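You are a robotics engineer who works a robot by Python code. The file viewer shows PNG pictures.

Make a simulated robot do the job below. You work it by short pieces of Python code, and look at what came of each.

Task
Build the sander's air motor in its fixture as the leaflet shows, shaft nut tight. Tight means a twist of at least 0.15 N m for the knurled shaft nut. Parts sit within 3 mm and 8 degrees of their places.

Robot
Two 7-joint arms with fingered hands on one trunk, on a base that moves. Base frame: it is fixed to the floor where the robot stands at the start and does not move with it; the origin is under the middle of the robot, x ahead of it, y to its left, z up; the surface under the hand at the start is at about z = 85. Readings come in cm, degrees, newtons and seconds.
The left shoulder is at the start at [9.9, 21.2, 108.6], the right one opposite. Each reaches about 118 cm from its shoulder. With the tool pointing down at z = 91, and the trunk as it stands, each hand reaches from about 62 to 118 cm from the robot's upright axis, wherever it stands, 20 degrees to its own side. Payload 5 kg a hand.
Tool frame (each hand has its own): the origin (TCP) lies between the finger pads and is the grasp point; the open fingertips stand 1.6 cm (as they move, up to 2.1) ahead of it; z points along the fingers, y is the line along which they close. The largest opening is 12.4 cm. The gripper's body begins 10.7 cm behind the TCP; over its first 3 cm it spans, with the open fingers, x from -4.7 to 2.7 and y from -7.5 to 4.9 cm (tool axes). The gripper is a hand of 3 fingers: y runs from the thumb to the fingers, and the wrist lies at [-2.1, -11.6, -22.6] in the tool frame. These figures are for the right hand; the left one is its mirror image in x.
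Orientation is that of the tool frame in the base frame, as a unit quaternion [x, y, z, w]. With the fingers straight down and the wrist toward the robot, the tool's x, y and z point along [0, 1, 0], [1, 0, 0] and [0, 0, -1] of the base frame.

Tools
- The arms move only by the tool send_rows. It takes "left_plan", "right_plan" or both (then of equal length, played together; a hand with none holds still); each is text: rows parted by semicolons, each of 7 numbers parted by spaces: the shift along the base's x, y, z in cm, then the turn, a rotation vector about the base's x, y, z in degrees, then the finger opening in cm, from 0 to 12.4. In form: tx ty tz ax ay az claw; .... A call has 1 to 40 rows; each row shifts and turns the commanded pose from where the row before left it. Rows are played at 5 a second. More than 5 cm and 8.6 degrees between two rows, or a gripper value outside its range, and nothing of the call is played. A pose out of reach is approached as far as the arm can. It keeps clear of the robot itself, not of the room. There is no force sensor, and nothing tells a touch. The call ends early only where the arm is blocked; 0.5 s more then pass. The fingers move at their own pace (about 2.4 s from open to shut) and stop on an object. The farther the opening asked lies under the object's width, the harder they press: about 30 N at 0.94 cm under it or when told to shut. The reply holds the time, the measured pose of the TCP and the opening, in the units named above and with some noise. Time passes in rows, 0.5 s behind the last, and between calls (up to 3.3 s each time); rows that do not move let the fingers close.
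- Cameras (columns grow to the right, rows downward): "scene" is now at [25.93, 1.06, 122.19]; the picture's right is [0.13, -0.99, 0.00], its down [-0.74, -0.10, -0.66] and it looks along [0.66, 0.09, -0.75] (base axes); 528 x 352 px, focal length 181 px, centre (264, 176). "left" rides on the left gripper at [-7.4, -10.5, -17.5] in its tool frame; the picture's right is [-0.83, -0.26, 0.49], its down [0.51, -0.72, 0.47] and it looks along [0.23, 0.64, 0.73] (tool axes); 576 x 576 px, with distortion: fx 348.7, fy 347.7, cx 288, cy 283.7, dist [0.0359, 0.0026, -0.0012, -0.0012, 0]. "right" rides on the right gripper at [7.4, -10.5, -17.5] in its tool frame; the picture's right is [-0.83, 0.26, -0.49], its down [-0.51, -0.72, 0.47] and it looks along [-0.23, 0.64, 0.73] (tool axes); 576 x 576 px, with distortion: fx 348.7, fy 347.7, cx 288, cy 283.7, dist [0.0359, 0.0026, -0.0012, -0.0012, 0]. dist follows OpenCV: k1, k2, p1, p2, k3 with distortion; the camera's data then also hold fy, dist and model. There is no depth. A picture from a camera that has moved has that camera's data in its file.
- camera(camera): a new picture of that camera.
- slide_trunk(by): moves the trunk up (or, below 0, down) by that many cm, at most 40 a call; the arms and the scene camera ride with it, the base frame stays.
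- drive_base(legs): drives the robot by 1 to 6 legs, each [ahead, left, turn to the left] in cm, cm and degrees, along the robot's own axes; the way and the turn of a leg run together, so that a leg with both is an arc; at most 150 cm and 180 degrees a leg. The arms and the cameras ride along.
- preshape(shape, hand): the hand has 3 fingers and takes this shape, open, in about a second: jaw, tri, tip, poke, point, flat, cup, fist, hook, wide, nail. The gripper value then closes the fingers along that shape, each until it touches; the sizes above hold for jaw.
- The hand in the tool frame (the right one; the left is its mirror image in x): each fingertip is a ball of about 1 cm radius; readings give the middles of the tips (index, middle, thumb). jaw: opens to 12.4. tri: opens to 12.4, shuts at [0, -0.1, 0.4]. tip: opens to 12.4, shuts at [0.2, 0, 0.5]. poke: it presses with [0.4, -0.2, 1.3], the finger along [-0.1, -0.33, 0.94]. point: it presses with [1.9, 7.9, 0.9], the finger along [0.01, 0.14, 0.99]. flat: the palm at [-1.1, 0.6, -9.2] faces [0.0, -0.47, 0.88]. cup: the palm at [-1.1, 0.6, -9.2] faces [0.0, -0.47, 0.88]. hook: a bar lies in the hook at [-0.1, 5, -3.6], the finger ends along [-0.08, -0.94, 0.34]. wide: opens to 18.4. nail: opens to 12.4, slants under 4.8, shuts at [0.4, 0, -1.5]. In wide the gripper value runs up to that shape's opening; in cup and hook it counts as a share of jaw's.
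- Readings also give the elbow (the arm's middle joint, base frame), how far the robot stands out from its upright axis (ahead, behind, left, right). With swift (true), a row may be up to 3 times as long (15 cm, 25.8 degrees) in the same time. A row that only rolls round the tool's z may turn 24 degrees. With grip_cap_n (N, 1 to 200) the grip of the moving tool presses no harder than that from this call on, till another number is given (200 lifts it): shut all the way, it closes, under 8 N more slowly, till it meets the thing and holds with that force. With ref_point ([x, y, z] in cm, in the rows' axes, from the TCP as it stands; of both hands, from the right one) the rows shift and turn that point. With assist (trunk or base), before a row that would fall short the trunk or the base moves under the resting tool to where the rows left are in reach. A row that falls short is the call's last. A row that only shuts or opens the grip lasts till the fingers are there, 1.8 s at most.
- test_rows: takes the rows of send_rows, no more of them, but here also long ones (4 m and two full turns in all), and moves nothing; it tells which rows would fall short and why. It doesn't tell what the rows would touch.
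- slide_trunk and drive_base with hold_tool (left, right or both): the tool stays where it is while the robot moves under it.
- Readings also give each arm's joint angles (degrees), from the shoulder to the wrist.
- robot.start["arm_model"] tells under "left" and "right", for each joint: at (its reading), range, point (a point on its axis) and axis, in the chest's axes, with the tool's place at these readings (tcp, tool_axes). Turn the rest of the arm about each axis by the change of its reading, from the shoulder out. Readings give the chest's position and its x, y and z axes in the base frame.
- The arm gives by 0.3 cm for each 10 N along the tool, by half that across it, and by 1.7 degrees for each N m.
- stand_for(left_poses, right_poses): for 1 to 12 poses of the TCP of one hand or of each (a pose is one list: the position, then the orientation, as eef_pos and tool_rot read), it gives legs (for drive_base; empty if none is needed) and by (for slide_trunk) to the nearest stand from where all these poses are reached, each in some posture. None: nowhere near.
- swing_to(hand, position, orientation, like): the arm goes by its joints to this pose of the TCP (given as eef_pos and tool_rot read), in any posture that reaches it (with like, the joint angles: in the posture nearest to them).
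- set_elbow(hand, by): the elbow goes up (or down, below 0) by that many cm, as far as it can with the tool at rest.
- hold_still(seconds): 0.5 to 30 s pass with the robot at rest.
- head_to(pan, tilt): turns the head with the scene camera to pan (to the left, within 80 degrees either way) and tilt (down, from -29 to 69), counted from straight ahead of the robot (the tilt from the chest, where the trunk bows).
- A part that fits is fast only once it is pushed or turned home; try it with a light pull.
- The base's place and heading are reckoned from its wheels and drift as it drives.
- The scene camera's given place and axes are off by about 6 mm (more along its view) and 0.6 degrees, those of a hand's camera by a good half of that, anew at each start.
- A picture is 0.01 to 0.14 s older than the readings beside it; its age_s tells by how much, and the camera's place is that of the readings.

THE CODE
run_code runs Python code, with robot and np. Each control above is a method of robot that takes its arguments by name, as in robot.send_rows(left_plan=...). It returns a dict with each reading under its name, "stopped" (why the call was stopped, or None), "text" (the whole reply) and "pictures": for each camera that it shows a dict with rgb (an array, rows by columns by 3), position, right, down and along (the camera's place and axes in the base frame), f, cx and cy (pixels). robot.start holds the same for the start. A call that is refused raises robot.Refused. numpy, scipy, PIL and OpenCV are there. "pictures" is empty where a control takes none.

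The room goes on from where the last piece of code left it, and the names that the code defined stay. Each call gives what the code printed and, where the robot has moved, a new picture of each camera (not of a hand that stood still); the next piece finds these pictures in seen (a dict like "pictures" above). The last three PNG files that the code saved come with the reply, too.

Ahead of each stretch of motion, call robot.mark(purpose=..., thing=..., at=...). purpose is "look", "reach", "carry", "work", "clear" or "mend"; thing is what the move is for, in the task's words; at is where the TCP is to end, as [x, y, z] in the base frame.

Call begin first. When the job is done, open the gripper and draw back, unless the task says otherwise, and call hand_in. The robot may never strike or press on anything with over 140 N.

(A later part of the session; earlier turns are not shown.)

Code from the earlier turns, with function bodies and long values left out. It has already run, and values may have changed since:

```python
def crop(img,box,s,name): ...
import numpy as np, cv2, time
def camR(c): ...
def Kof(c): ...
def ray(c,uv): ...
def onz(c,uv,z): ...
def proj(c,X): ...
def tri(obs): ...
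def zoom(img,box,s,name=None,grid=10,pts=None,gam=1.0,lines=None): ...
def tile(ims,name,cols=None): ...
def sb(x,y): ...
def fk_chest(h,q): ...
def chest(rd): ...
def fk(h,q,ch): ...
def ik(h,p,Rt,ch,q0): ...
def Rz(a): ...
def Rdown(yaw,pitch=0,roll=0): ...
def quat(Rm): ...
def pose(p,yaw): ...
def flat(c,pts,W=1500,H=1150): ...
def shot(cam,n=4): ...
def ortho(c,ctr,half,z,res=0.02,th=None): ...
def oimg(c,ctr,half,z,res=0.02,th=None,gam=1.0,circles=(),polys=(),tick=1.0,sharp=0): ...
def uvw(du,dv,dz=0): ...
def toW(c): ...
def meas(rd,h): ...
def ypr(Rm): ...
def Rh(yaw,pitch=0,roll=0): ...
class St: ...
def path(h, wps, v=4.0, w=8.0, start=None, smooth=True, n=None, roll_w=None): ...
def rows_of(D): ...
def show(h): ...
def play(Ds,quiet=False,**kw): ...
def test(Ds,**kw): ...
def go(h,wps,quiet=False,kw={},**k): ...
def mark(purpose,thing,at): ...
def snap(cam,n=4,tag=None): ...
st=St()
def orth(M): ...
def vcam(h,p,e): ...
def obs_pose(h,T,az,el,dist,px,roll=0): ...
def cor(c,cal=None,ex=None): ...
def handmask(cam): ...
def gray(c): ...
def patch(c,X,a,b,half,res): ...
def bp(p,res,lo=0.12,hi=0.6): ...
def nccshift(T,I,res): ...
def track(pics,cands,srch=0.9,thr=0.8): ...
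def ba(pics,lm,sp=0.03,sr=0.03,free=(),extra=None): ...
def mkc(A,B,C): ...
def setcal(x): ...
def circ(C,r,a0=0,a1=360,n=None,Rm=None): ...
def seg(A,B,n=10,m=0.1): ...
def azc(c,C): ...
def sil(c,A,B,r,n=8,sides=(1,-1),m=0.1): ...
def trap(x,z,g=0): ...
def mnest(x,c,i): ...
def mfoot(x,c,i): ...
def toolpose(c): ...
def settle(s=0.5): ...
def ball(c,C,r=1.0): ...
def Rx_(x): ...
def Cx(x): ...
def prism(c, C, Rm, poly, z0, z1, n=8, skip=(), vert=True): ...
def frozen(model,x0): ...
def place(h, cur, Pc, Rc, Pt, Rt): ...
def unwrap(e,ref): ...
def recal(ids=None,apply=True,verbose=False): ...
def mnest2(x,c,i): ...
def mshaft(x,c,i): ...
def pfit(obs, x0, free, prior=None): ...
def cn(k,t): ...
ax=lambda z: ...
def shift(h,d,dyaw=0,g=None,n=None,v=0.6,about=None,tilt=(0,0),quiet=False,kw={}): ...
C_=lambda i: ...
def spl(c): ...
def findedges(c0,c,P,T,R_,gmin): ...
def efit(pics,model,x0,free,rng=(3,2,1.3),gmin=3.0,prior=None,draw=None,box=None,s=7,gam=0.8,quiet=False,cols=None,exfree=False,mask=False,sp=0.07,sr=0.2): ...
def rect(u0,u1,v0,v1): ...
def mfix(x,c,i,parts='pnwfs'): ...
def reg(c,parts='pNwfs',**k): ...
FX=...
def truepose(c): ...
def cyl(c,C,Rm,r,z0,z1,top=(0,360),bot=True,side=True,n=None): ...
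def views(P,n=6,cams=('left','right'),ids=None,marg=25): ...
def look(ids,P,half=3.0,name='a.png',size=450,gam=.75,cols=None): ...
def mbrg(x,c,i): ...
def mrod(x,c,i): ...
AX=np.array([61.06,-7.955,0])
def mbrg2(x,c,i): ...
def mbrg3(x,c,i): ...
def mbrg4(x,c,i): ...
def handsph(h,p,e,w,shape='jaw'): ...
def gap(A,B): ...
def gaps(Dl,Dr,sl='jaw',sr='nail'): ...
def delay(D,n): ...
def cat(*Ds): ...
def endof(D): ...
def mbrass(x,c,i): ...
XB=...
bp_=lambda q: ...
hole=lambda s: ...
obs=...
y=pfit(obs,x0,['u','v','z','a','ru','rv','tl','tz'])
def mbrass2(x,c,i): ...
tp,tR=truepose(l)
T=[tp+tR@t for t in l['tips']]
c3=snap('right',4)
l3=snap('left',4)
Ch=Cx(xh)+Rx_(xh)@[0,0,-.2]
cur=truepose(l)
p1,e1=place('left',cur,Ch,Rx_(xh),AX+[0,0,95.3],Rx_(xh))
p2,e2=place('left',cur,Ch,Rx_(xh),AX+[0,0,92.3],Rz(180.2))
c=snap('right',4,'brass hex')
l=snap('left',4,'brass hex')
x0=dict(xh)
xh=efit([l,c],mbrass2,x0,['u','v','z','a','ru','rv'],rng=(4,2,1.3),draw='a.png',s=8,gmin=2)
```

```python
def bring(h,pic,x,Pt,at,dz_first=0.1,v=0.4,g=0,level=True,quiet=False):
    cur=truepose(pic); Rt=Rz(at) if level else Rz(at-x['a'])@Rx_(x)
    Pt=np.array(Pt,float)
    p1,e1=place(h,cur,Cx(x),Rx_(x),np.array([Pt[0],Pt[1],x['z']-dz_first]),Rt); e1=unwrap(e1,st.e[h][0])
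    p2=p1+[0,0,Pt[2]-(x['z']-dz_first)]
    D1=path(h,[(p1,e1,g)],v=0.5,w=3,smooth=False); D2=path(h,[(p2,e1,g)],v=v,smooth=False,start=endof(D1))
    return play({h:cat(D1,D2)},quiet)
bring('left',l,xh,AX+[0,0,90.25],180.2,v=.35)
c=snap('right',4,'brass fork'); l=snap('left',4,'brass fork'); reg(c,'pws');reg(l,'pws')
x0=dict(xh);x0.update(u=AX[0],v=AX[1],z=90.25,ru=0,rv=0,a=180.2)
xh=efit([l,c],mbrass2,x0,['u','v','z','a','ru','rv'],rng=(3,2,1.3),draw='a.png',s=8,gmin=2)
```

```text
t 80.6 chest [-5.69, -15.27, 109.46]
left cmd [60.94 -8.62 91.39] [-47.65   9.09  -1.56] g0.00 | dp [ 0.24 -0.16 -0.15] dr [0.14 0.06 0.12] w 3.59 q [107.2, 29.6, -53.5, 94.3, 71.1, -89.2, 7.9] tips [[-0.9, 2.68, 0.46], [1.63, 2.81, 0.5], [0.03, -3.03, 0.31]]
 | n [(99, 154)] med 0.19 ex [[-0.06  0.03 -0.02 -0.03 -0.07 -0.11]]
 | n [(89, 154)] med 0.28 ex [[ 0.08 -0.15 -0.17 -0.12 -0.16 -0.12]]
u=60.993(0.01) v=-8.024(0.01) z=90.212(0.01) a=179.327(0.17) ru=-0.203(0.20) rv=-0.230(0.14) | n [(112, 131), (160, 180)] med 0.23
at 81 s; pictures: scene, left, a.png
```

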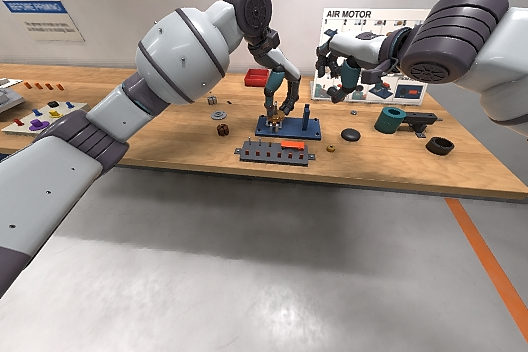

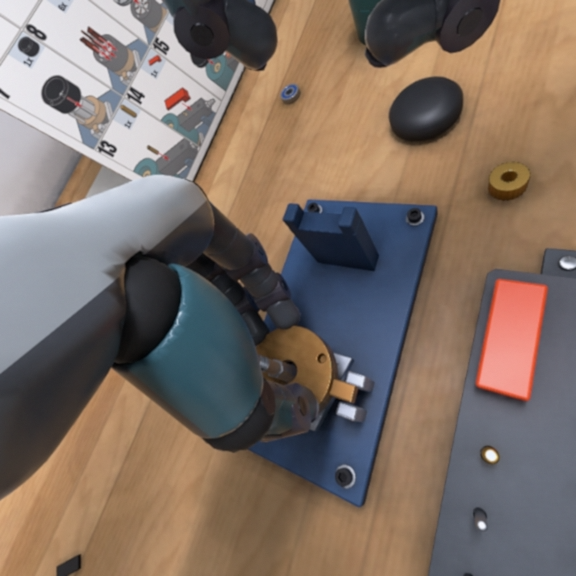

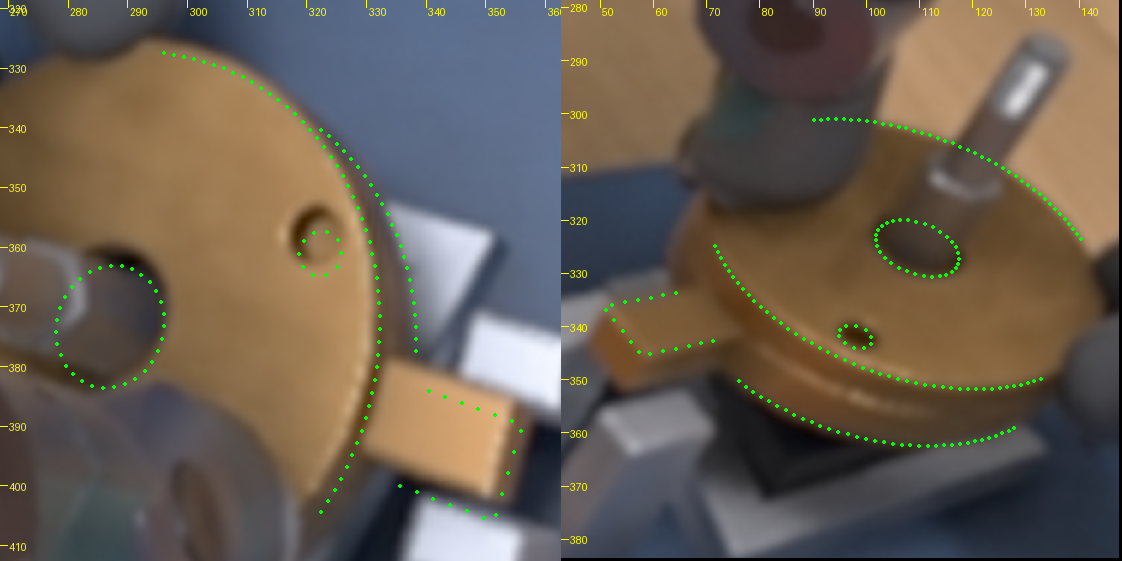

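```python
lib12=r'''
def score(c,parts):
    st.vk=[0,0];st.vc={};cc=cor(c);L=mfix(FX,cc,0,parts);st.vk=None
    P=np.vstack([l[0] for l in L]);T=np.vstack([l[1] for l in L]);e,nn,ok=findedges(c,cc,P,T,1.5,3.)
    iu=np.clip(e,0,575).astype(int);ok&=handmask(c['cam'])[iu[:,1],iu[:,0]]==0
    d=((proj(cc,P)-e)*nn).sum(1)[ok]; return np.exp(-d**2/(2*.4**2)).sum()
def reg(c,parts='pNwfs',quiet=False,**k):
    best=None
    prev=[q['ex'] for q in st.pics[:c['id']] if q['cam']==c['cam'] and 'ex' in q][-1:]
    for e0,rng in [(np.zeros(6),(3,2,1.3)),(np.zeros(6),(6,4,2.5,1.3))]+[(e,(3,2,1.3)) for e in prev]:
        c['ex']=e0.copy(); efit([c],lambda x,c_,i:mfix(x,c_,i,parts),FX,[],exfree=True,mask=True,rng=rng,quiet=True,sp=.1,**k)
        s=score(c,parts)
        if best is None or s>best[0]: best=(s,c['ex'].copy())
    c['ex']=best[1]
    if not quiet:
        a,b=truepose(c); print('reg',c['id'],c['cam'],'score %.0f'%best[0],'true-cmd',a-c['cp'],ypr(b)-ypr(Rh(*c['ce'])))
'''
open('lib12.py','w').write(lib12); exec(lib12)
reg(c,'pwfs');reg(l,'pwfs')
xh=efit([l,c],mbrass2,x0,['u','v','z','a','ru','rv'],rng=(3,2,1.3),draw='a.png',s=8,gmin=2)
```

```text
reg 47 right score 83 true-cmd [ 0.03 -0.09 -0.07] [-0.03 -0.02 -0.27]
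reg 48 left score 80 true-cmd [ 0.18 -0.06 -0.1 ] [0.02 0.01 0.03]
u=60.940(0.01) v=-8.042(0.00) z=90.249(0.01) a=180.281(0.15) ru=-0.150(0.18) rv=-0.008(0.13) | n [(128, 131), (161, 180)] med 0.16
at 81 s; pictures: a.png
```

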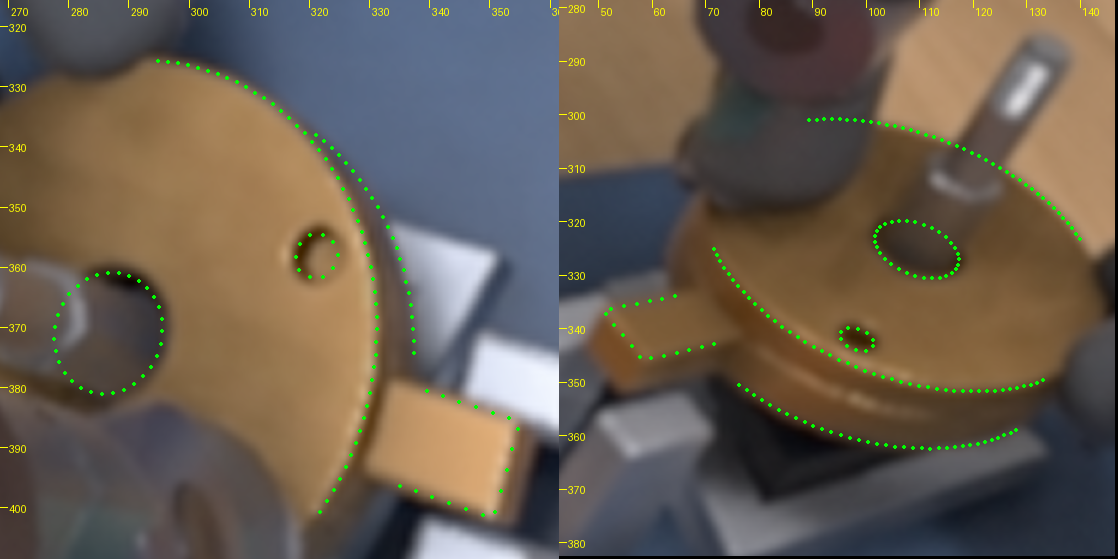

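```python
bring('left',l,xh,AX+[-.01,-.01,89.15],180.2,dz_first=0.03,v=.2)
c=snap('right',4,'brass down'); l=snap('left',4,'brass down'); reg(c,'pwfs');reg(l,'pwfs')
x0=dict(xh);x0.update(u=AX[0],v=AX[1],z=89.25,ru=0,rv=0,a=180.2)
xh=efit([l,c],mbrass2,x0,['u','v','z','a','ru','rv'],rng=(3,2,1.3),draw='a.png',s=8,gmin=2)
```

```text
t 82.2 chest [-5.72, -15.29, 109.47]
left cmd [61.04 -8.55 90.29] [-47.72   9.2   -1.47] g0.00 | dp [ 0.27 -0.09 -0.05] dr [ 0.01 -0.05  0.1 ] w 3.58 q [106.5, 29.7, -53.6, 94.2, 70.6, -88.6, 7.5] tips [[-0.9, 2.68, 0.46], [1.63, 2.81, 0.5], [0.03, -3.03, 0.31]]
reg 49 right score 83 true-cmd [-0.   -0.09 -0.03] [-0.03 -0.04 -0.28]
reg 50 left score 81 true-cmd [ 0.21 -0.03  0.14] [ 0.1  -0.13 -0.02]
u=61.076(0.01) v=-7.932(0.00) z=89.420(0.01) a=180.430(0.14) ru=0.018(0.21) rv=-0.681(0.15) | n [(126, 131), (170, 180)] med 0.18
at 82 s; pictures: scene, left, a.png
```

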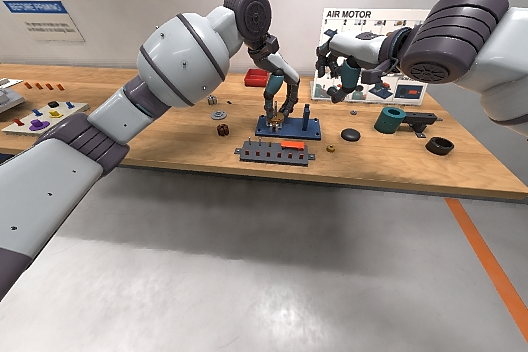

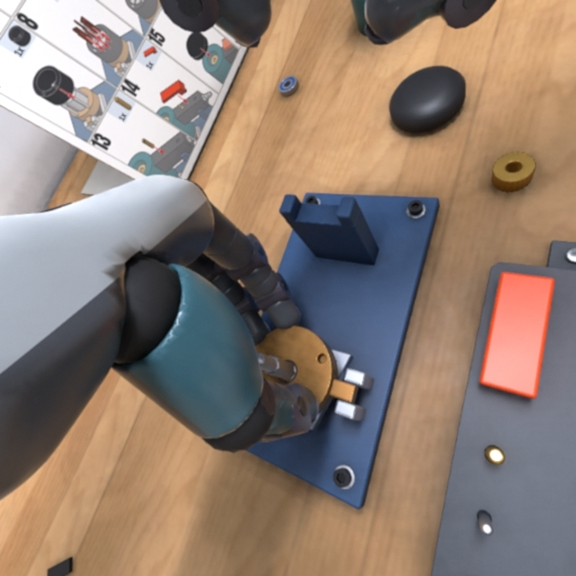

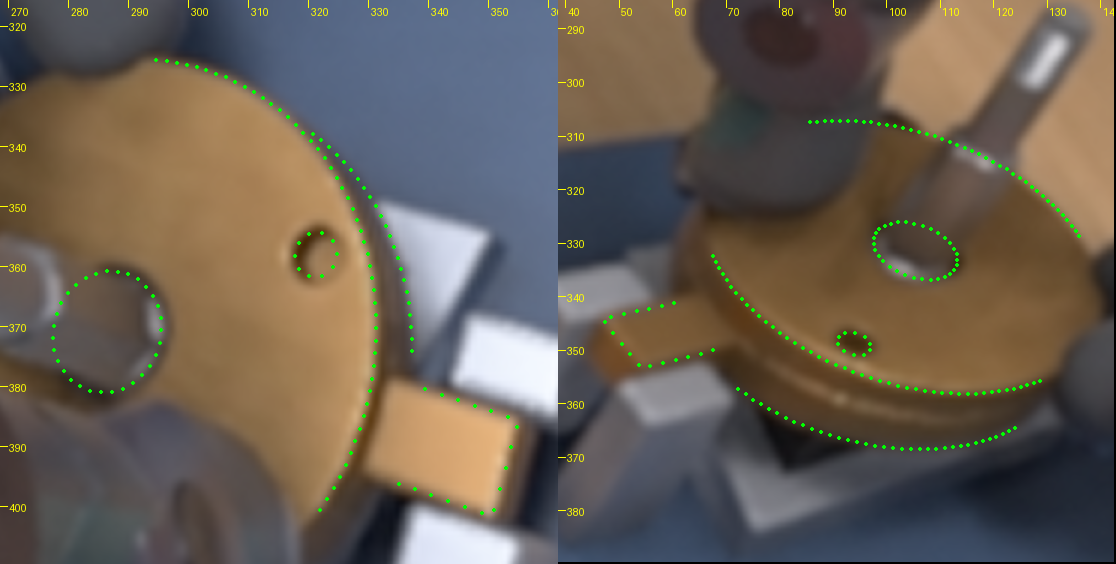

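```python
XBs=dict(xh)
print(views((49.5,-1.5,87),14))
ids=[q['id'] for q in st.pics if q['tag'] in ('red down','brass down','shaft in','red hex')]; print([(i,st.pics[i]['cam'],st.pics[i]['tag']) for i in ids])
look([ids[4],ids[7],ids[0]],(49.3,-4,87),5.5,'a.png',600)
```

```text
[(22.3, 36, 'r', [67, 259], 98, 61), (25.6, 34, 'r', [66, 286], 99, 65), (27.7, 32, 'r', [55, 313], 92, 65), (32.7, 17, 'r', [221, 250], 120, 44), (33.5, 15, 'r', [217, 259], 120, 46), (33.7, 13, 'r', [209, 261], 119, 47), (53.3, 21, 'r', [255, 37], 79, 21), (53.6, 30, 'r', [257, 27], 79, 20), (53.8, 24, 'r', [253, 33], 80, 20), (53.9, 19, 'r', [236, 84], 79, 27), (53.9, 23, 'r', [250, 47], 79, 22)]
[(17, 'right', 'shaft in'), (18, 'left', 'shaft in'), (34, 'right', 'red hex'), (35, 'left', 'red hex'), (36, 'right', 'red down'), (37, 'left', 'red down'), (49, 'right', 'brass down'), (50, 'left', 'brass down')]
at 82 s; pictures: a.png
```

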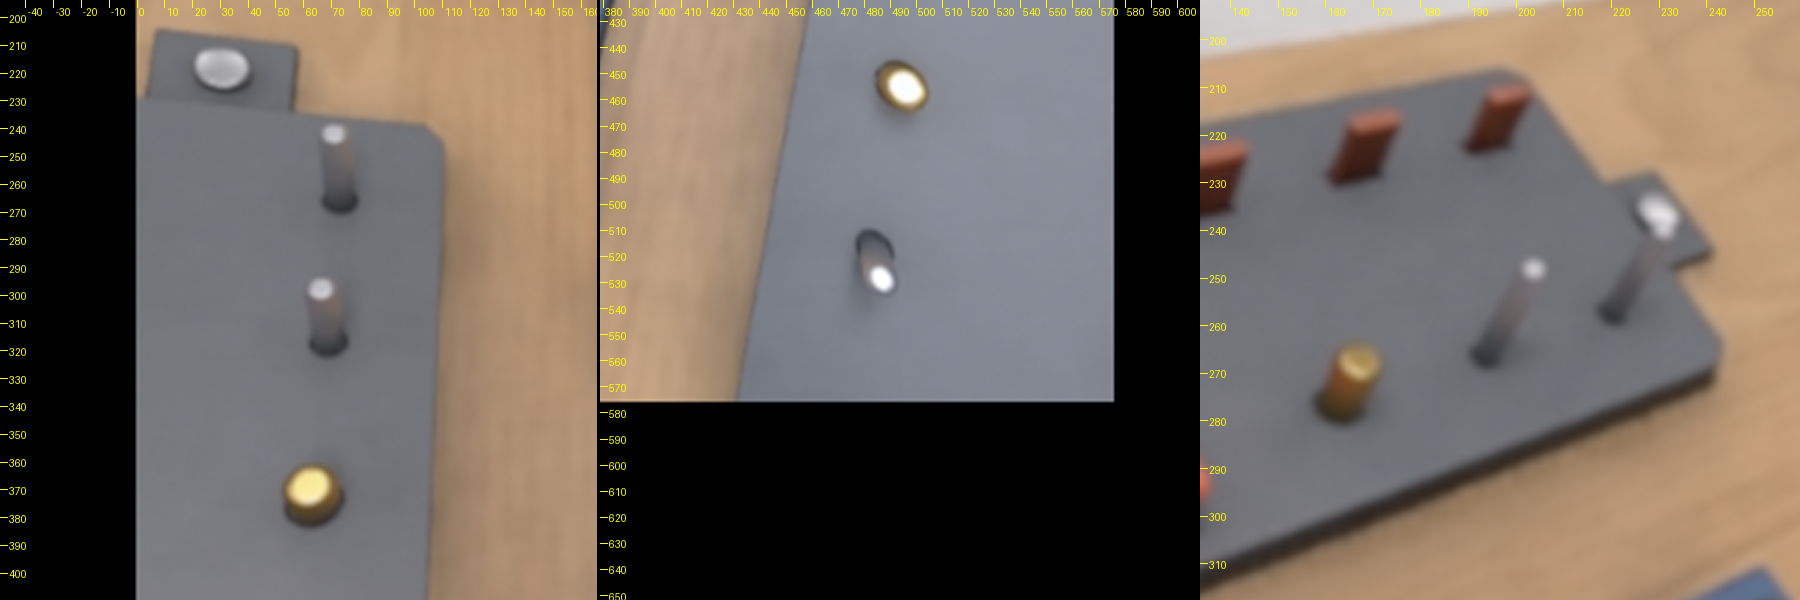

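```python
for i in (13,15,17,32,34,36): reg(st.pics[i],quiet=True)
T_=lambda *o:tri([(C_(i),uv) for i,uv in o])
print('pin2 top',T_((36,(65.5,297.3)),(50,(486.7,527.7)),(17,(203.7,248))))
print('pin2 hole',T_((36,(68.2,316.5)),(50,(483.7,516)),(17,(193.8,265.8))))
print('pin1 top',T_((36,(70.2,242)),(17,(231,239.5))))
print('pin1 hole',T_((36,(72.3,265.7)),(17,(220,257))))
print('stem top',T_((36,(61,367.7)),(50,(495.7,455.8)),(17,(167,267.7))))
print('corner',T_((36,(110,246)),(17,(243.3,263.5))))
tile([oimg(C_(17),np.array([47.,-7.5]),(6.5,13),86.25,0.02,gam=.7),oimg(C_(21),np.array([47.,-7.5]),(6.5,13),86.25,0.02,gam=.7)],'a.png',1)
```

```text
pin2 top (array([49.75, -4.52, 88.9 ]), [0.03, 0.02, 0.03])
pin2 hole (array([49.76, -4.55, 86.4 ]), [0.04, 0.02, 0.03])
pin1 top (array([49.73, -1.53, 88.91]), [0.03, 0.03])
pin1 hole (array([49.72, -1.51, 86.28]), [0.02, 0.02])
stem top (array([49.73, -7.45, 87.47]), [0.03, 0.03, 0.01])
corner (array([51.51, -0.49, 87.14]), [0.07, 0.07])
at 82 s; pictures: a.png
```

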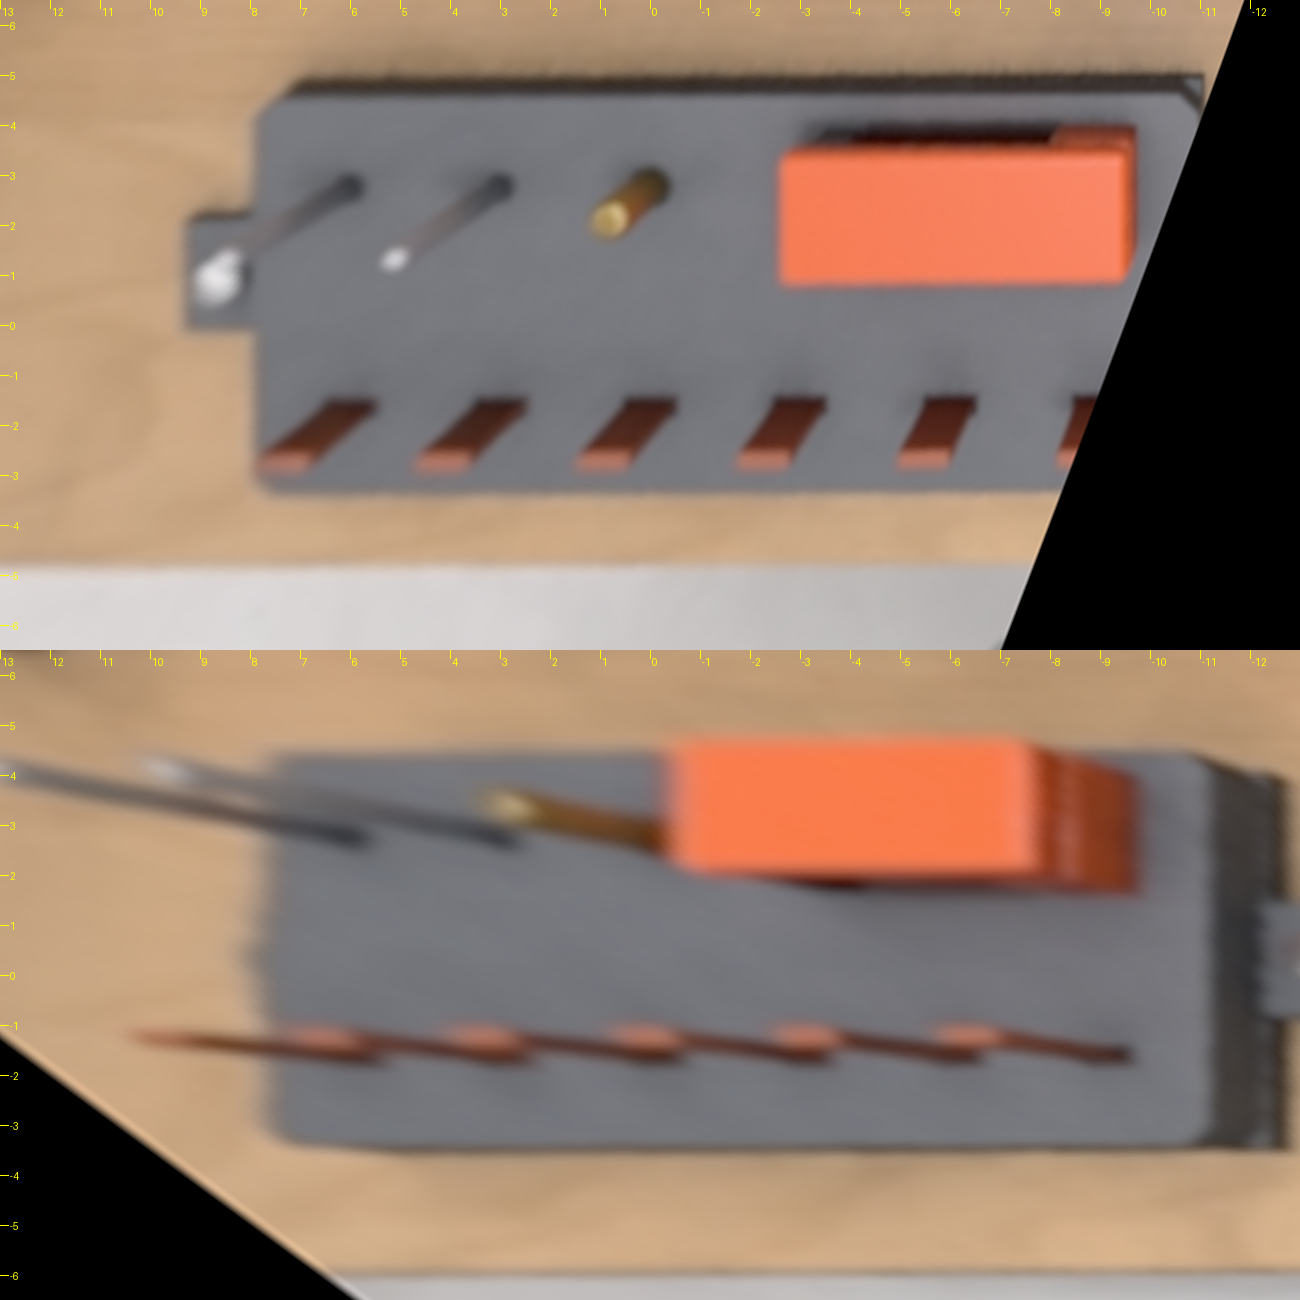

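```python
src=open('lib9.py').read()
src=src.replace("    if 's' in parts:\n","    if 't' in parts:\n        V=[W(*q,x['zt']) for q in rect(x['tu0'],x['tu1'],x['tv0'],x['tv1'])]\n        E+=[seg(V[k],V[(k+1)%4],n,m) for k,n,m in [(0,10,.12),(1,24,.06),(2,10,.12),(3,24,.06)]]\n    if 's' in parts:\n")
src=src[:src.index('def reg(')]
open('lib9.py','w').write(src); exec(src)
FX.update(zt=86.28,tu0=-17.45,tu1=-9.45,tv0=-10.55,tv1=8.4)
FX=efit([st.pics[i] for i in (17,15,13,21,36,34,50,46,49)],lambda x,c,i:mfix(x,c,i,'t'),FX,['zt','tu0','tu1','tv0','tv1'],mask=True,rng=(3,2,1.3))
HA=AX+Rz(215.3)@[2.367,0,0];HB=AX+Rz(145.3)@[2.367,0,0]
for az,el,dist,px,ro in [(-55,35,25,(450,330),0),(-55,35,25,(480,330),0),(-50,35,24,(480,350),0),(-60,32,24,(480,300),0),(-55,35,27,(450,330),0)]:
    pl,el_=obs_pose('left',AX+[-1.5,0,90],az,el,dist,px,ro)
    Lh=handsph('left',pl,el_,5.5)
    print(az,el,dist,px,pl,el_,'low',(Lh[0][:,2]-Lh[1]).min().round(1),[gap(Lh,handsph('right',q,y,2,'nail')) for q,y in [(HA+[0,0,90],95),(HB+[0,0,90],85),(HB+[0,0,93],85),((49.7,-1.5,87),50),((49.7,-1.5,92),50)]])
```

```text
zt=86.166(0.01) tu0=-17.487(0.01) tu1=-9.471(0.00) tv0=-10.500(0.01) tv1=8.480(0.01) | n [(54, 68), (53, 68), (54, 68), (65, 68), (27, 68), (29, 68), (28, 68), (30, 68), (3, 68)] med 0.16 
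-55 35 25 (450, 330) [65.33 -0.57 95.6 ] [-52.96 -32.57   3.06] low 92.1 [np.float64(3.4), np.float64(2.1), np.float64(1.1), np.float64(5.8), np.float64(3.4)]
-55 35 25 (480, 330) [66.16  0.23 96.52] [-51.62 -34.52   5.51] low 93.0 [np.float64(4.4), np.float64(3.2), np.float64(2.1), np.float64(5.8), np.float64(3.4)]
-50 35 24 (480, 350) [65.9  -0.61 96.59] [-47.5  -36.88   4.6 ] low 92.9 [np.float64(4.0), np.float64(2.4), np.float64(1.6), np.float64(4.6), np.float64(2.3)]
-60 32 24 (480, 300) [67.33  0.33 94.85] [-54.96 -33.92   6.5 ] low 91.3 [np.float64(5.0), np.float64(3.5), np.float64(2.7), np.float64(5.1), np.float64(3.6)]
-55 35 27 (450, 330) [64.39  0.77 96.74] [-52.96 -32.57   3.06] low 93.3 [np.float64(3.3), np.float64(1.6), np.float64(1.2), np.float64(6.5), np.float64(5.3)]
at 82 s; pictures: none, as the robot has not moved
```

```python
pL,eL=obs_pose('left',AX+[-1.5,0,90],-62,34,25,(480,320),0); print(pL,eL)
mark('clear','brass end plate',pL)
go('left',[(None,None,7.0)],n=1,quiet=True)
p0=st.p['left'].copy()
Dl=path('left',[(p0+[0,0,2.2],None,7),(p0+[3,3.5,5],(-52,-8,0),6.5),(pL,eL,5.5)],v=2.0,w=6)
PIN1=np.array([49.73,-1.51,88.9]);PIN2=np.array([49.75,-4.52,88.9])
NC=np.array([0.38,-0.08,-1.55])
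def tcp_for(P,e,off=NC,bias=(0.08,0.03,-0.05)): return np.array(P)-Rh(*e)@off-np.array(bias)
eR=np.array([50.,0,0]); pr=tcp_for(PIN1+[0,0,2.3],eR)
Dr=delay(path('right',[((52,-11,95),(43,-12,-2),3),(pr+[0,-1,1.5],eR,2.2),(pr,eR,2.0)],v=2.6,w=6),3)
print(gaps(Dl,Dr)); print(test({'left':Dl,'right':Dr}))
mark('reach','dowel pin',pr)
play({'left':Dl,'right':Dr}); settle()
c=snap('right',4,'pin1 hover'); l=snap('left',4,'obs pins'); reg(c,'pwfst');reg(l,'pwfs')
look([c],PIN1,4,'a.png',700);look([l],AX+[0,0,90],4.5,'b.png',700)
```

```text
[67.14 -0.15 96.15] [-58.1  -34.33   5.87]
[4.9, 4.6, 4.0, 5.1, 6.1, 6.6, 7.3, 7.9, 8.5, 9.3, 9.6, 9.6, 7.1, 5.4, 5.2]
every row is in reach
left fingertips at the last pose, as now bent (base frame): [[66.0, 19.7, 98.0], [67.5, 21.7, 98.2], [60.5, 25.1, 93.1]]
right fingertips at the last pose, as now bent (base frame): [[48.2, 18.4, 91.1], [48.7, 14.7, 95.4], [46.3, 13.0, 91.4]]
t 87.1 chest [-5.76, -15.41, 109.35]
left cmd [67.14 -0.15 96.15] [-58.1  -34.33   5.87] g5.50 | dp [ 0.09 -0.05 -0.15] dr [0.15 0.04 0.13] w 5.6 q [87.6, 41.7, -32.8, 99.5, 83.8, -51.3, -23.9] tips [[-0.88, 3.75, 0.46], [1.57, 3.8, 0.53], [0.04, -3.86, 0.32]]
right cmd [49.99 -1.72 89.7 ] [50.  0.  0.] g2.00 | dp [ 0.15 -0.03  0.06] dr [-0.04  0.16 -0.15] w 2.28 q [128.7, 30.5, -87.6, 111.6, 72.6, -61.6, 36.0] tips [[0.47, 2.02, -1.49], [-1.33, -0.37, -5.7], [0.36, -2.21, -1.76]]
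reg 51 right score 43 true-cmd [ 0.12 -0.13  0.11] [-0.24  0.08 -0.01]
reg 52 left score 41 true-cmd [-0.1   0.26  0.01] [0.02 0.   0.01]
at 88 s; pictures: scene, right, left, a.png, b.png
```

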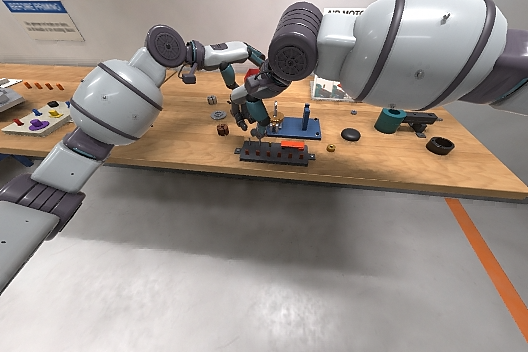

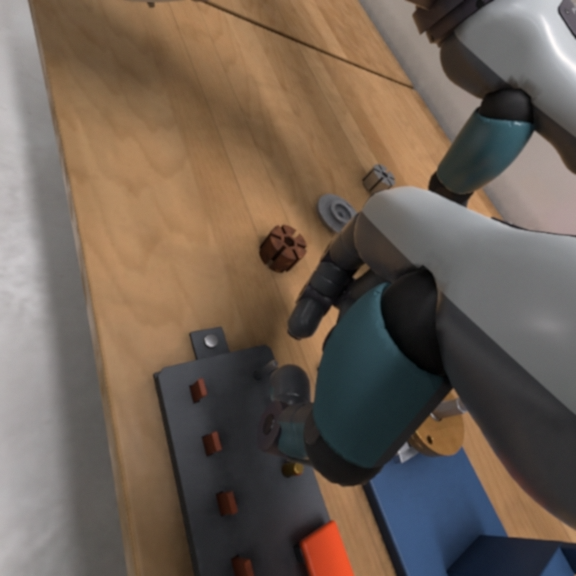

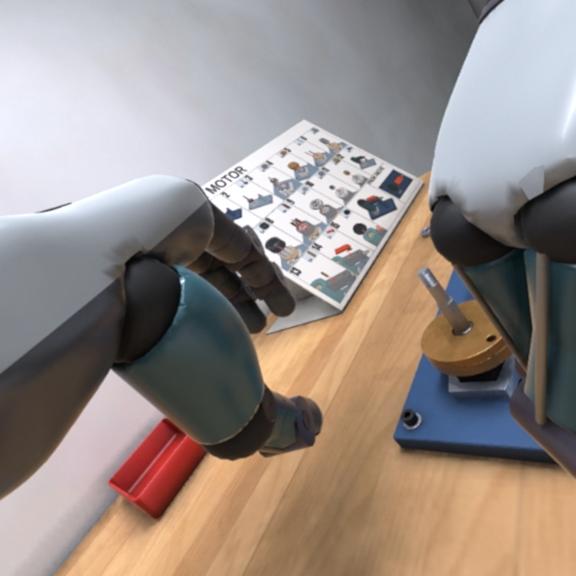

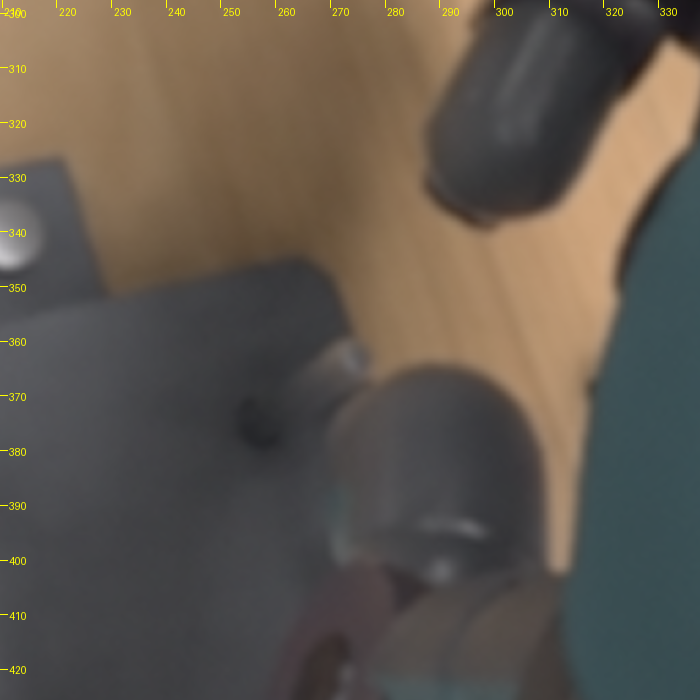

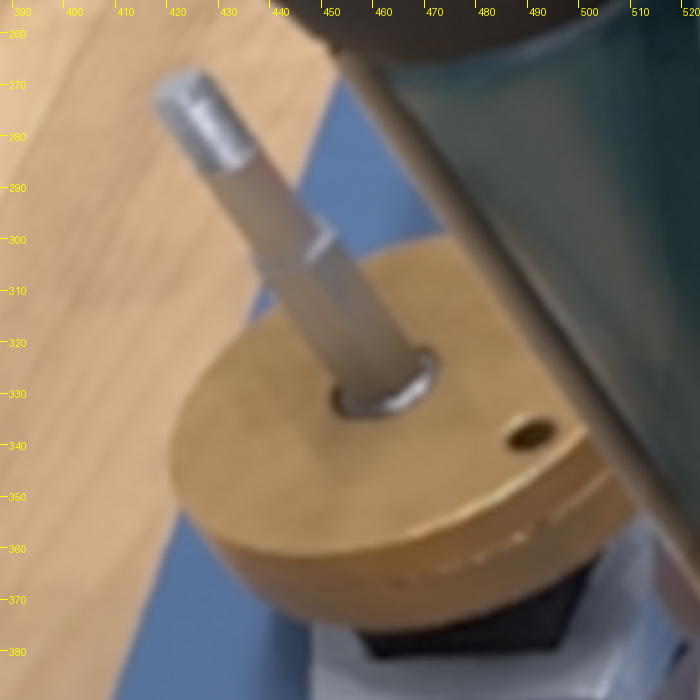

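```python
tp,tR=truepose(c)
for uv,z in [((274.3,363),88.9),((256.7,375),86.2)]:
    P=onz(cor(c),uv,z); print(P,tR.T@(P-tp))
P=onz(cor(c),(274.3,363),88.9)
d=P-(tp+tR@[0.40,-0.08,-1.6]); print(d)
assert np.linalg.norm(d[:2])<0.35
p0=st.p['right'].copy()
go('right',[(p0+[d[0],d[1],-1],None,1.5),(p0+[d[0],d[1],d[2]-0.55],None,1.5)],v=0.8)
go('right',[(None,None,0)],n=1,kw=dict(grip_cap_n=7)); settle(); show('right')
c=snap('right',4,'pin1 grip')
zoom(c,(255,310,330,400),8,'a.png',gam=.6)
```

```text
[49.7  -1.52 88.9 ] [ 0.54 -0.01  0.91]
[49.76 -1.5  86.2 ] [0.5  0.04 3.61]
[-0.06  0.14 -2.51]
t 89.2 chest [-5.75, -15.4, 109.34]
right cmd [49.93 -1.58 86.64] [50.  0.  0.] g1.50 | dp [0.08 0.16 0.1 ] dr [-0.04  0.16 -0.15] w 1.43 q [126.3, 30.3, -88.5, 111.8, 69.4, -60.5, 36.8] tips [[0.52, 1.76, -1.35], [-1.35, -0.37, -5.66], [0.3, -1.77, -1.56]]
t 90.8 chest [-5.76, -15.4, 109.34]
right cmd [49.93 -1.58 86.64] [50.  0.  0.] g0.00 | dp [0.07 0.17 0.1 ] dr [-0.04  0.16 -0.15] w 0.11 q [126.3, 30.3, -88.5, 111.8, 69.4, -60.5, 36.8] tips [[0.79, 0.85, -1.53], [-1.33, -0.5, -6.49], [0.24, -1.16, -1.71]]
right cmd [49.93 -1.58 86.64] [50.  0.  0.] g0.00 | dp [0.07 0.17 0.1 ] dr [-0.04  0.16 -0.15] w 0.11 q [126.3, 30.3, -88.5, 111.8, 69.4, -60.5, 36.8] tips [[0.79, 0.85, -1.53], [-1.31, -0.31, -6.96], [0.24, -1.16, -1.71]]
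at 91 s; pictures: scene, right, a.png
```

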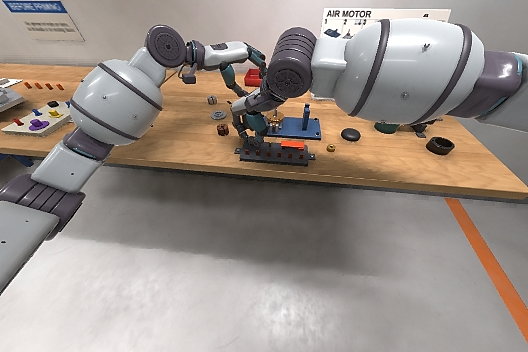

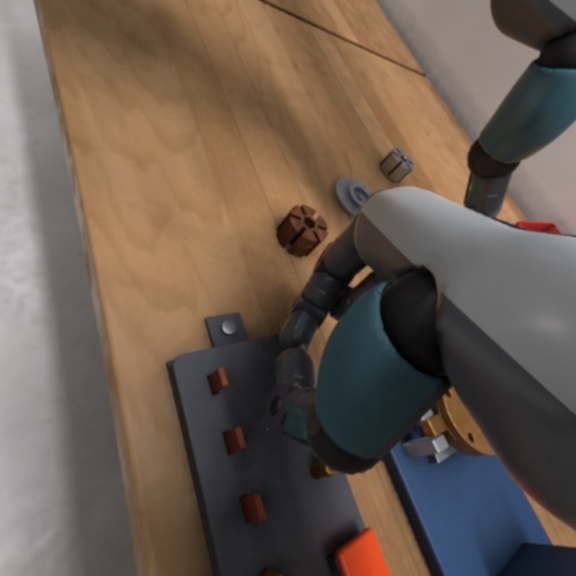

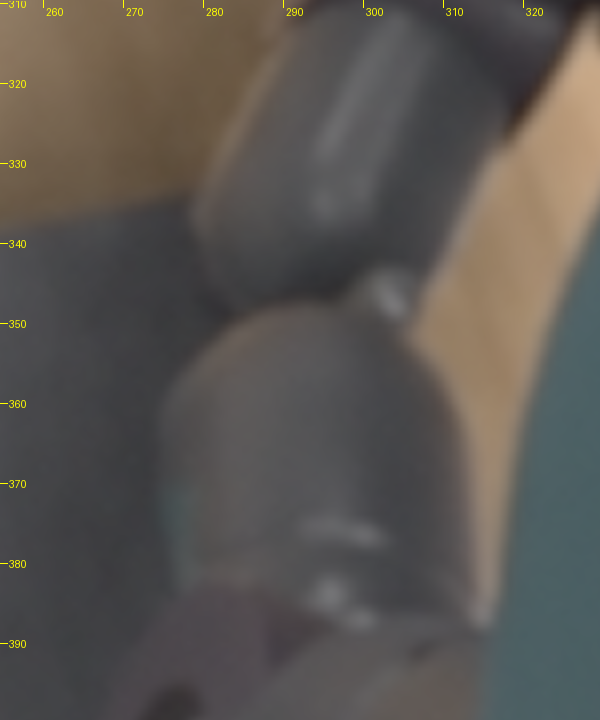

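```python
mark('carry','dowel pin',HA+[0,0,90])
p0=st.p['right'].copy()
go('right',[(p0+[0,0,3.2],None,0)],v=0.7)
c2=snap('right',4,'pin1 lifted')
tile([zoom(q,(240,315,330,400),8,gam=.5) for q in (c,c2)],'a.png')
```

```text
t 93.0 chest [-5.76, -15.4, 109.35]
right cmd [49.93 -1.58 89.84] [50.  0.  0.] g0.00 | dp [0.02 0.16 0.03] dr [-0.04  0.16 -0.15] w 0.11 q [128.5, 30.2, -87.2, 111.5, 72.4, -61.9, 36.2] tips [[0.79, 0.85, -1.53], [-1.33, -0.27, -7.02], [0.24, -1.16, -1.71]]
at 93 s; pictures: scene, right, a.png
```

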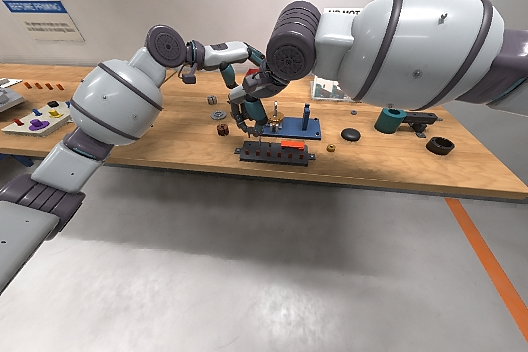

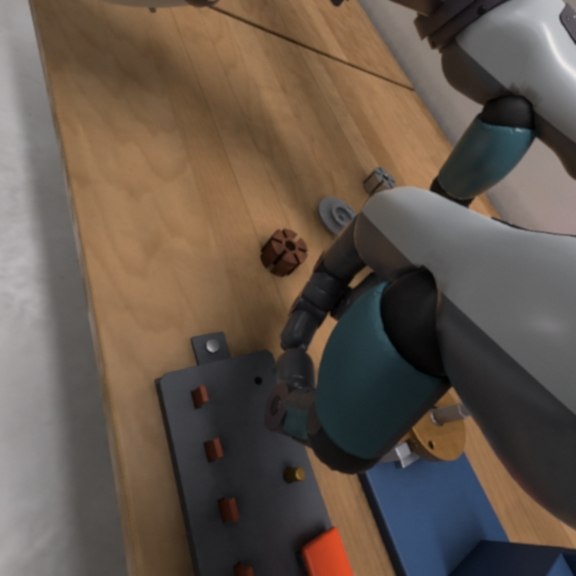

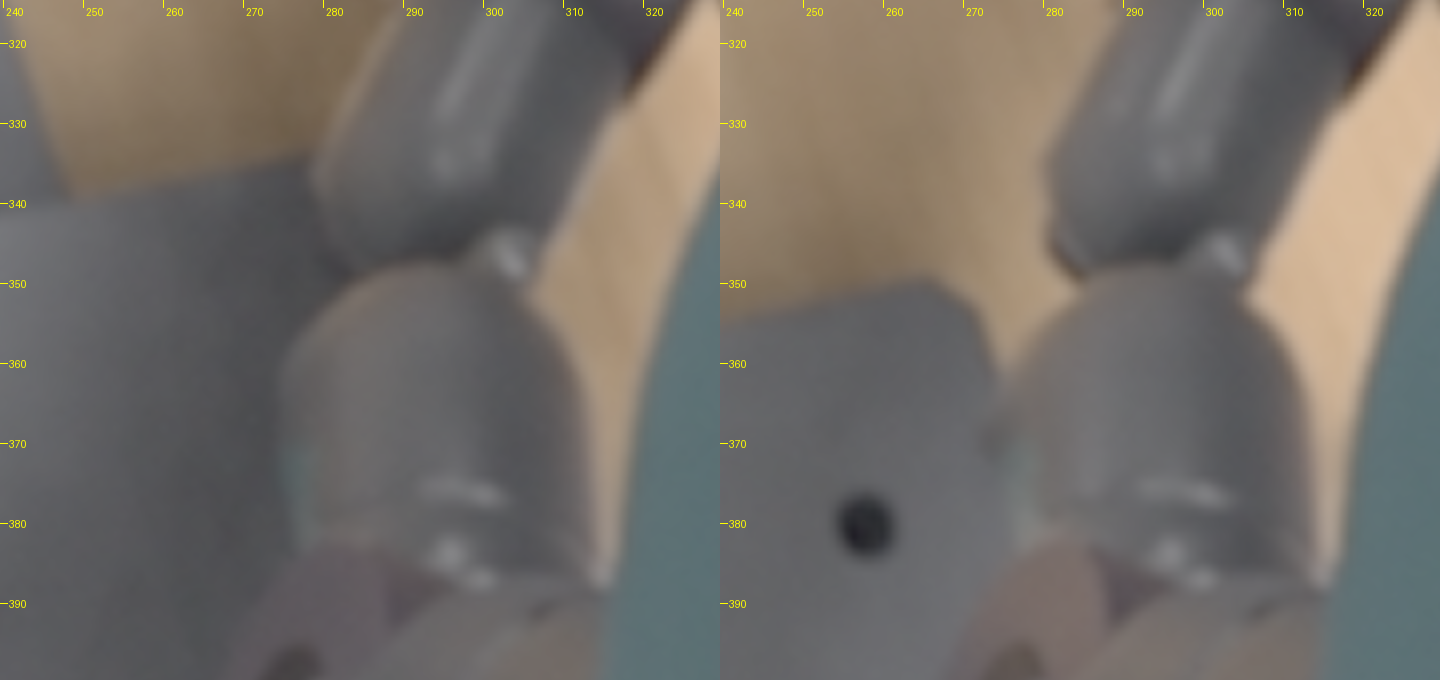

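```python
print(proj(cor(l),[(56.7,-7,90.7),(56.7,-7,93.5),HA+[0,0,90]]))
eR=np.array([52.,0,0]); pr=tcp_for((56.7,-7.2,93.6),eR)
go('right',[(st.p['right']+[1.5,-1.5,2.2],(51,0,0),0),(pr,eR,0)],v=2.0); 
ca=snap('right',4,'pinA v1'); la=snap('left',6,'pinA v1'); reg(ca,'pwfst');reg(la,'pwfs')
eR=np.array([97.,0,0]); pr=tcp_for(HA+[0,0,93.2],eR)
go('right',[((st.p['right']+pr)/2+[-.5,-.3,0],(80,0,0),0),(pr,eR,0)],v=1.0,w=7); settle()
cb=snap('right',4,'pinA v2'); lb=snap('left',6,'pinA v2'); reg(cb,'pwfst');reg(lb,'pwfs')
ims=[]
for q,c_ in ((la,ca),(lb,cb)):
    uv=proj(cor(q),truepose(c_)[0]+[0,0,.3])[0]; ims.append(zoom(q,(uv[0]-55,uv[1]-60,uv[0]+45,uv[1]+50),6.5,gam=.7))
ims.append(zoom(cb,(245,315,320,400),8.4,gam=.5))
tile(ims,'a.png')
```

```text
[[526.3  310.05]
 [500.37 270.3 ]
 [490.83 302.88]]
t 94.8 chest [-5.68, -15.44, 109.73]
right cmd [56.97 -7.4  92.1 ] [52.  0.  0.] g0.00 | dp [ 0.08 -0.02  0.05] dr [-0.04  0.16  0.05] w 0.11 q [128.3, 34.0, -85.2, 102.8, 81.6, -60.2, 19.4] tips [[0.79, 0.85, -1.53], [-1.33, -0.27, -7.02], [0.24, -1.16, -1.71]]
reg 55 right score 81 true-cmd [ 0.13 -0.06 -0.01] [0.07 0.05 0.01]
reg 56 left score 67 true-cmd [ 0.14  0.07 -0.25] [0.09 0.13 0.03]
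t 96.9 chest [-5.64, -15.4, 109.37]
right cmd [59.42 -9.23 91.7 ] [97.  0.  0.] g0.00 | dp [ 0.15  0.05 -0.05] dr [-0.01 -0.11  0.07] w 0.11 q [122.9, 28.5, -77.1, 83.4, 110.8, -73.6, -44.3] tips [[0.79, 0.85, -1.53], [-1.33, -0.27, -7.02], [0.24, -1.16, -1.71]]
reg 57 right score 90 true-cmd [ 0.08 -0.01  0.03] [-0.03  0.32 -0.3 ]
reg 58 left score 73 true-cmd [ 0.12  0.09 -0.23] [0.12 0.13 0.04]
at 97 s; pictures: scene, right, a.png
```

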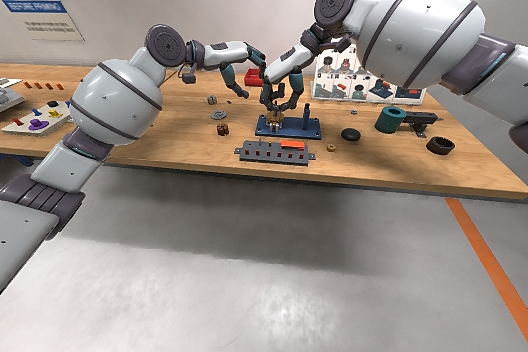

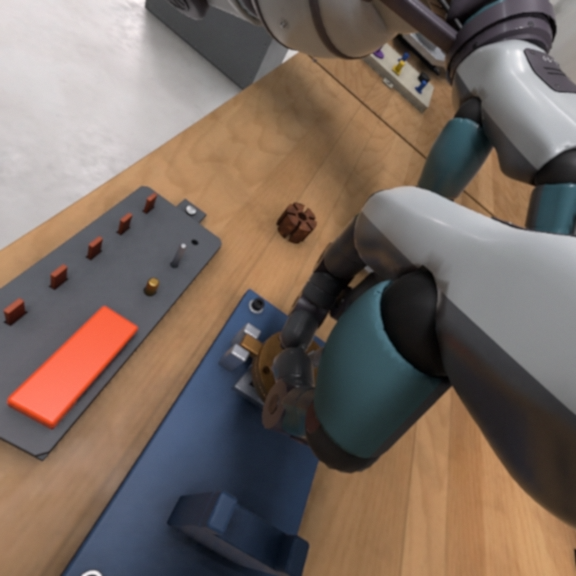

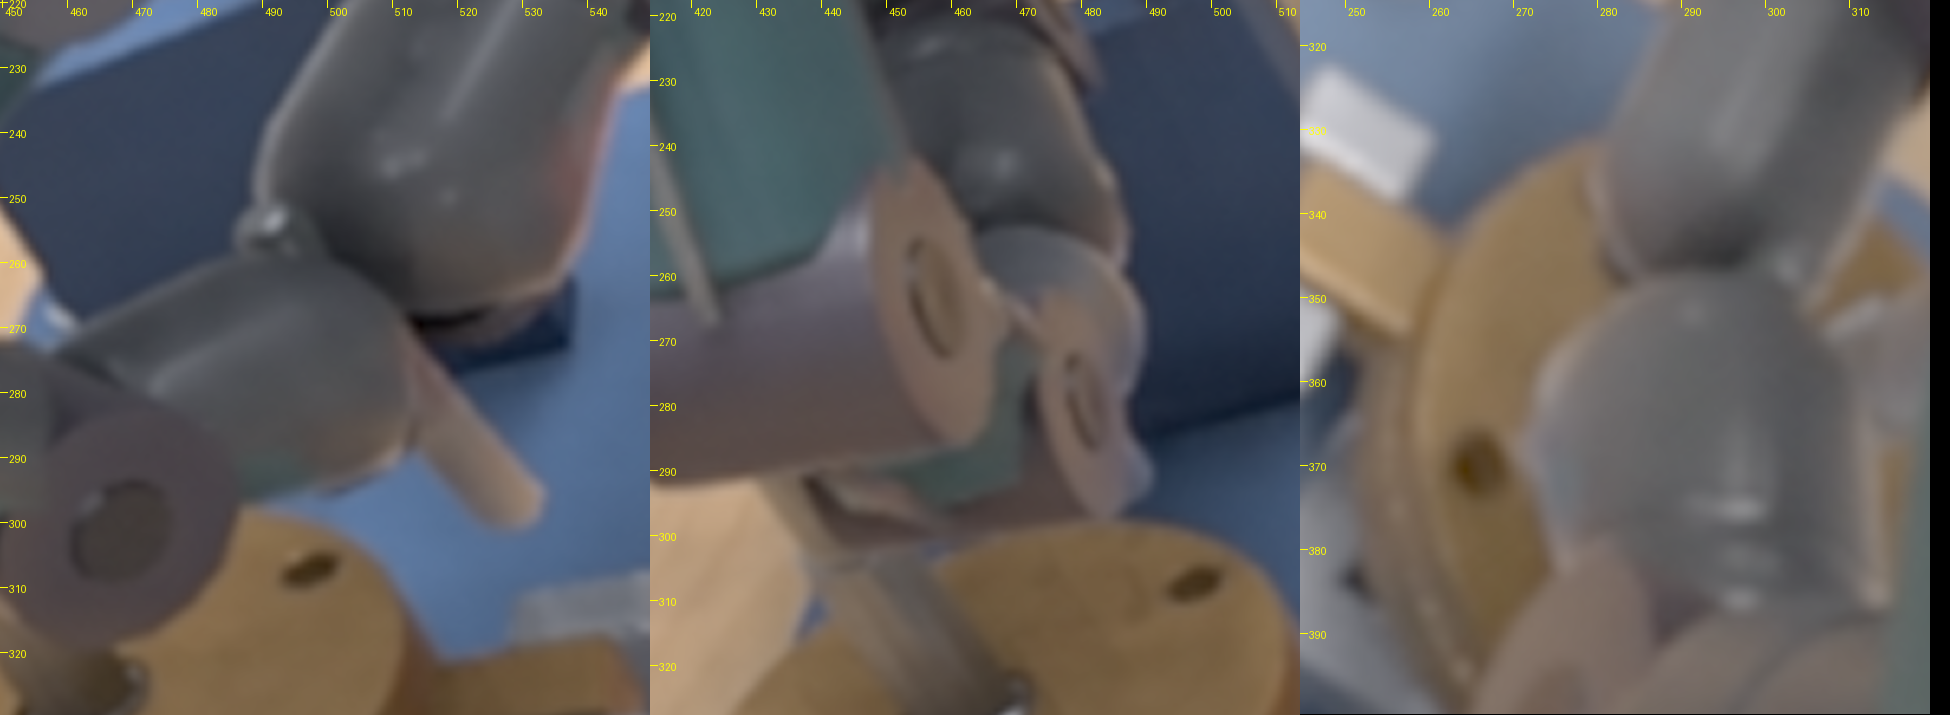

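```python
cb2=snap('right',16); lb2=snap('left',16)
def enh(q,box,s,lo=None):
    a=np.asarray(q['rgb'],np.float32); g=cv2.GaussianBlur(a,(0,0),1.5); a=a+1.2*(a-g)
    x0,y0,x1,y1=box; sub=a[y0:y1,x0:x1]; lo_,hi=np.percentile(sub,1),np.percentile(sub,99.5)
    return zoom((a-lo_)/(hi-lo_)*255,box,s,grid=5,gam=.8)
tile([enh(c2,(255,338,315,392),9),enh(ca,(255,338,315,392),9),enh(cb2,(255,338,315,392),9),enh(la,(480,245,540,305),9),enh(lb2,(460,260,520,320),9)],'a.png',3)
```

```text
at 97 s; pictures: a.png
```

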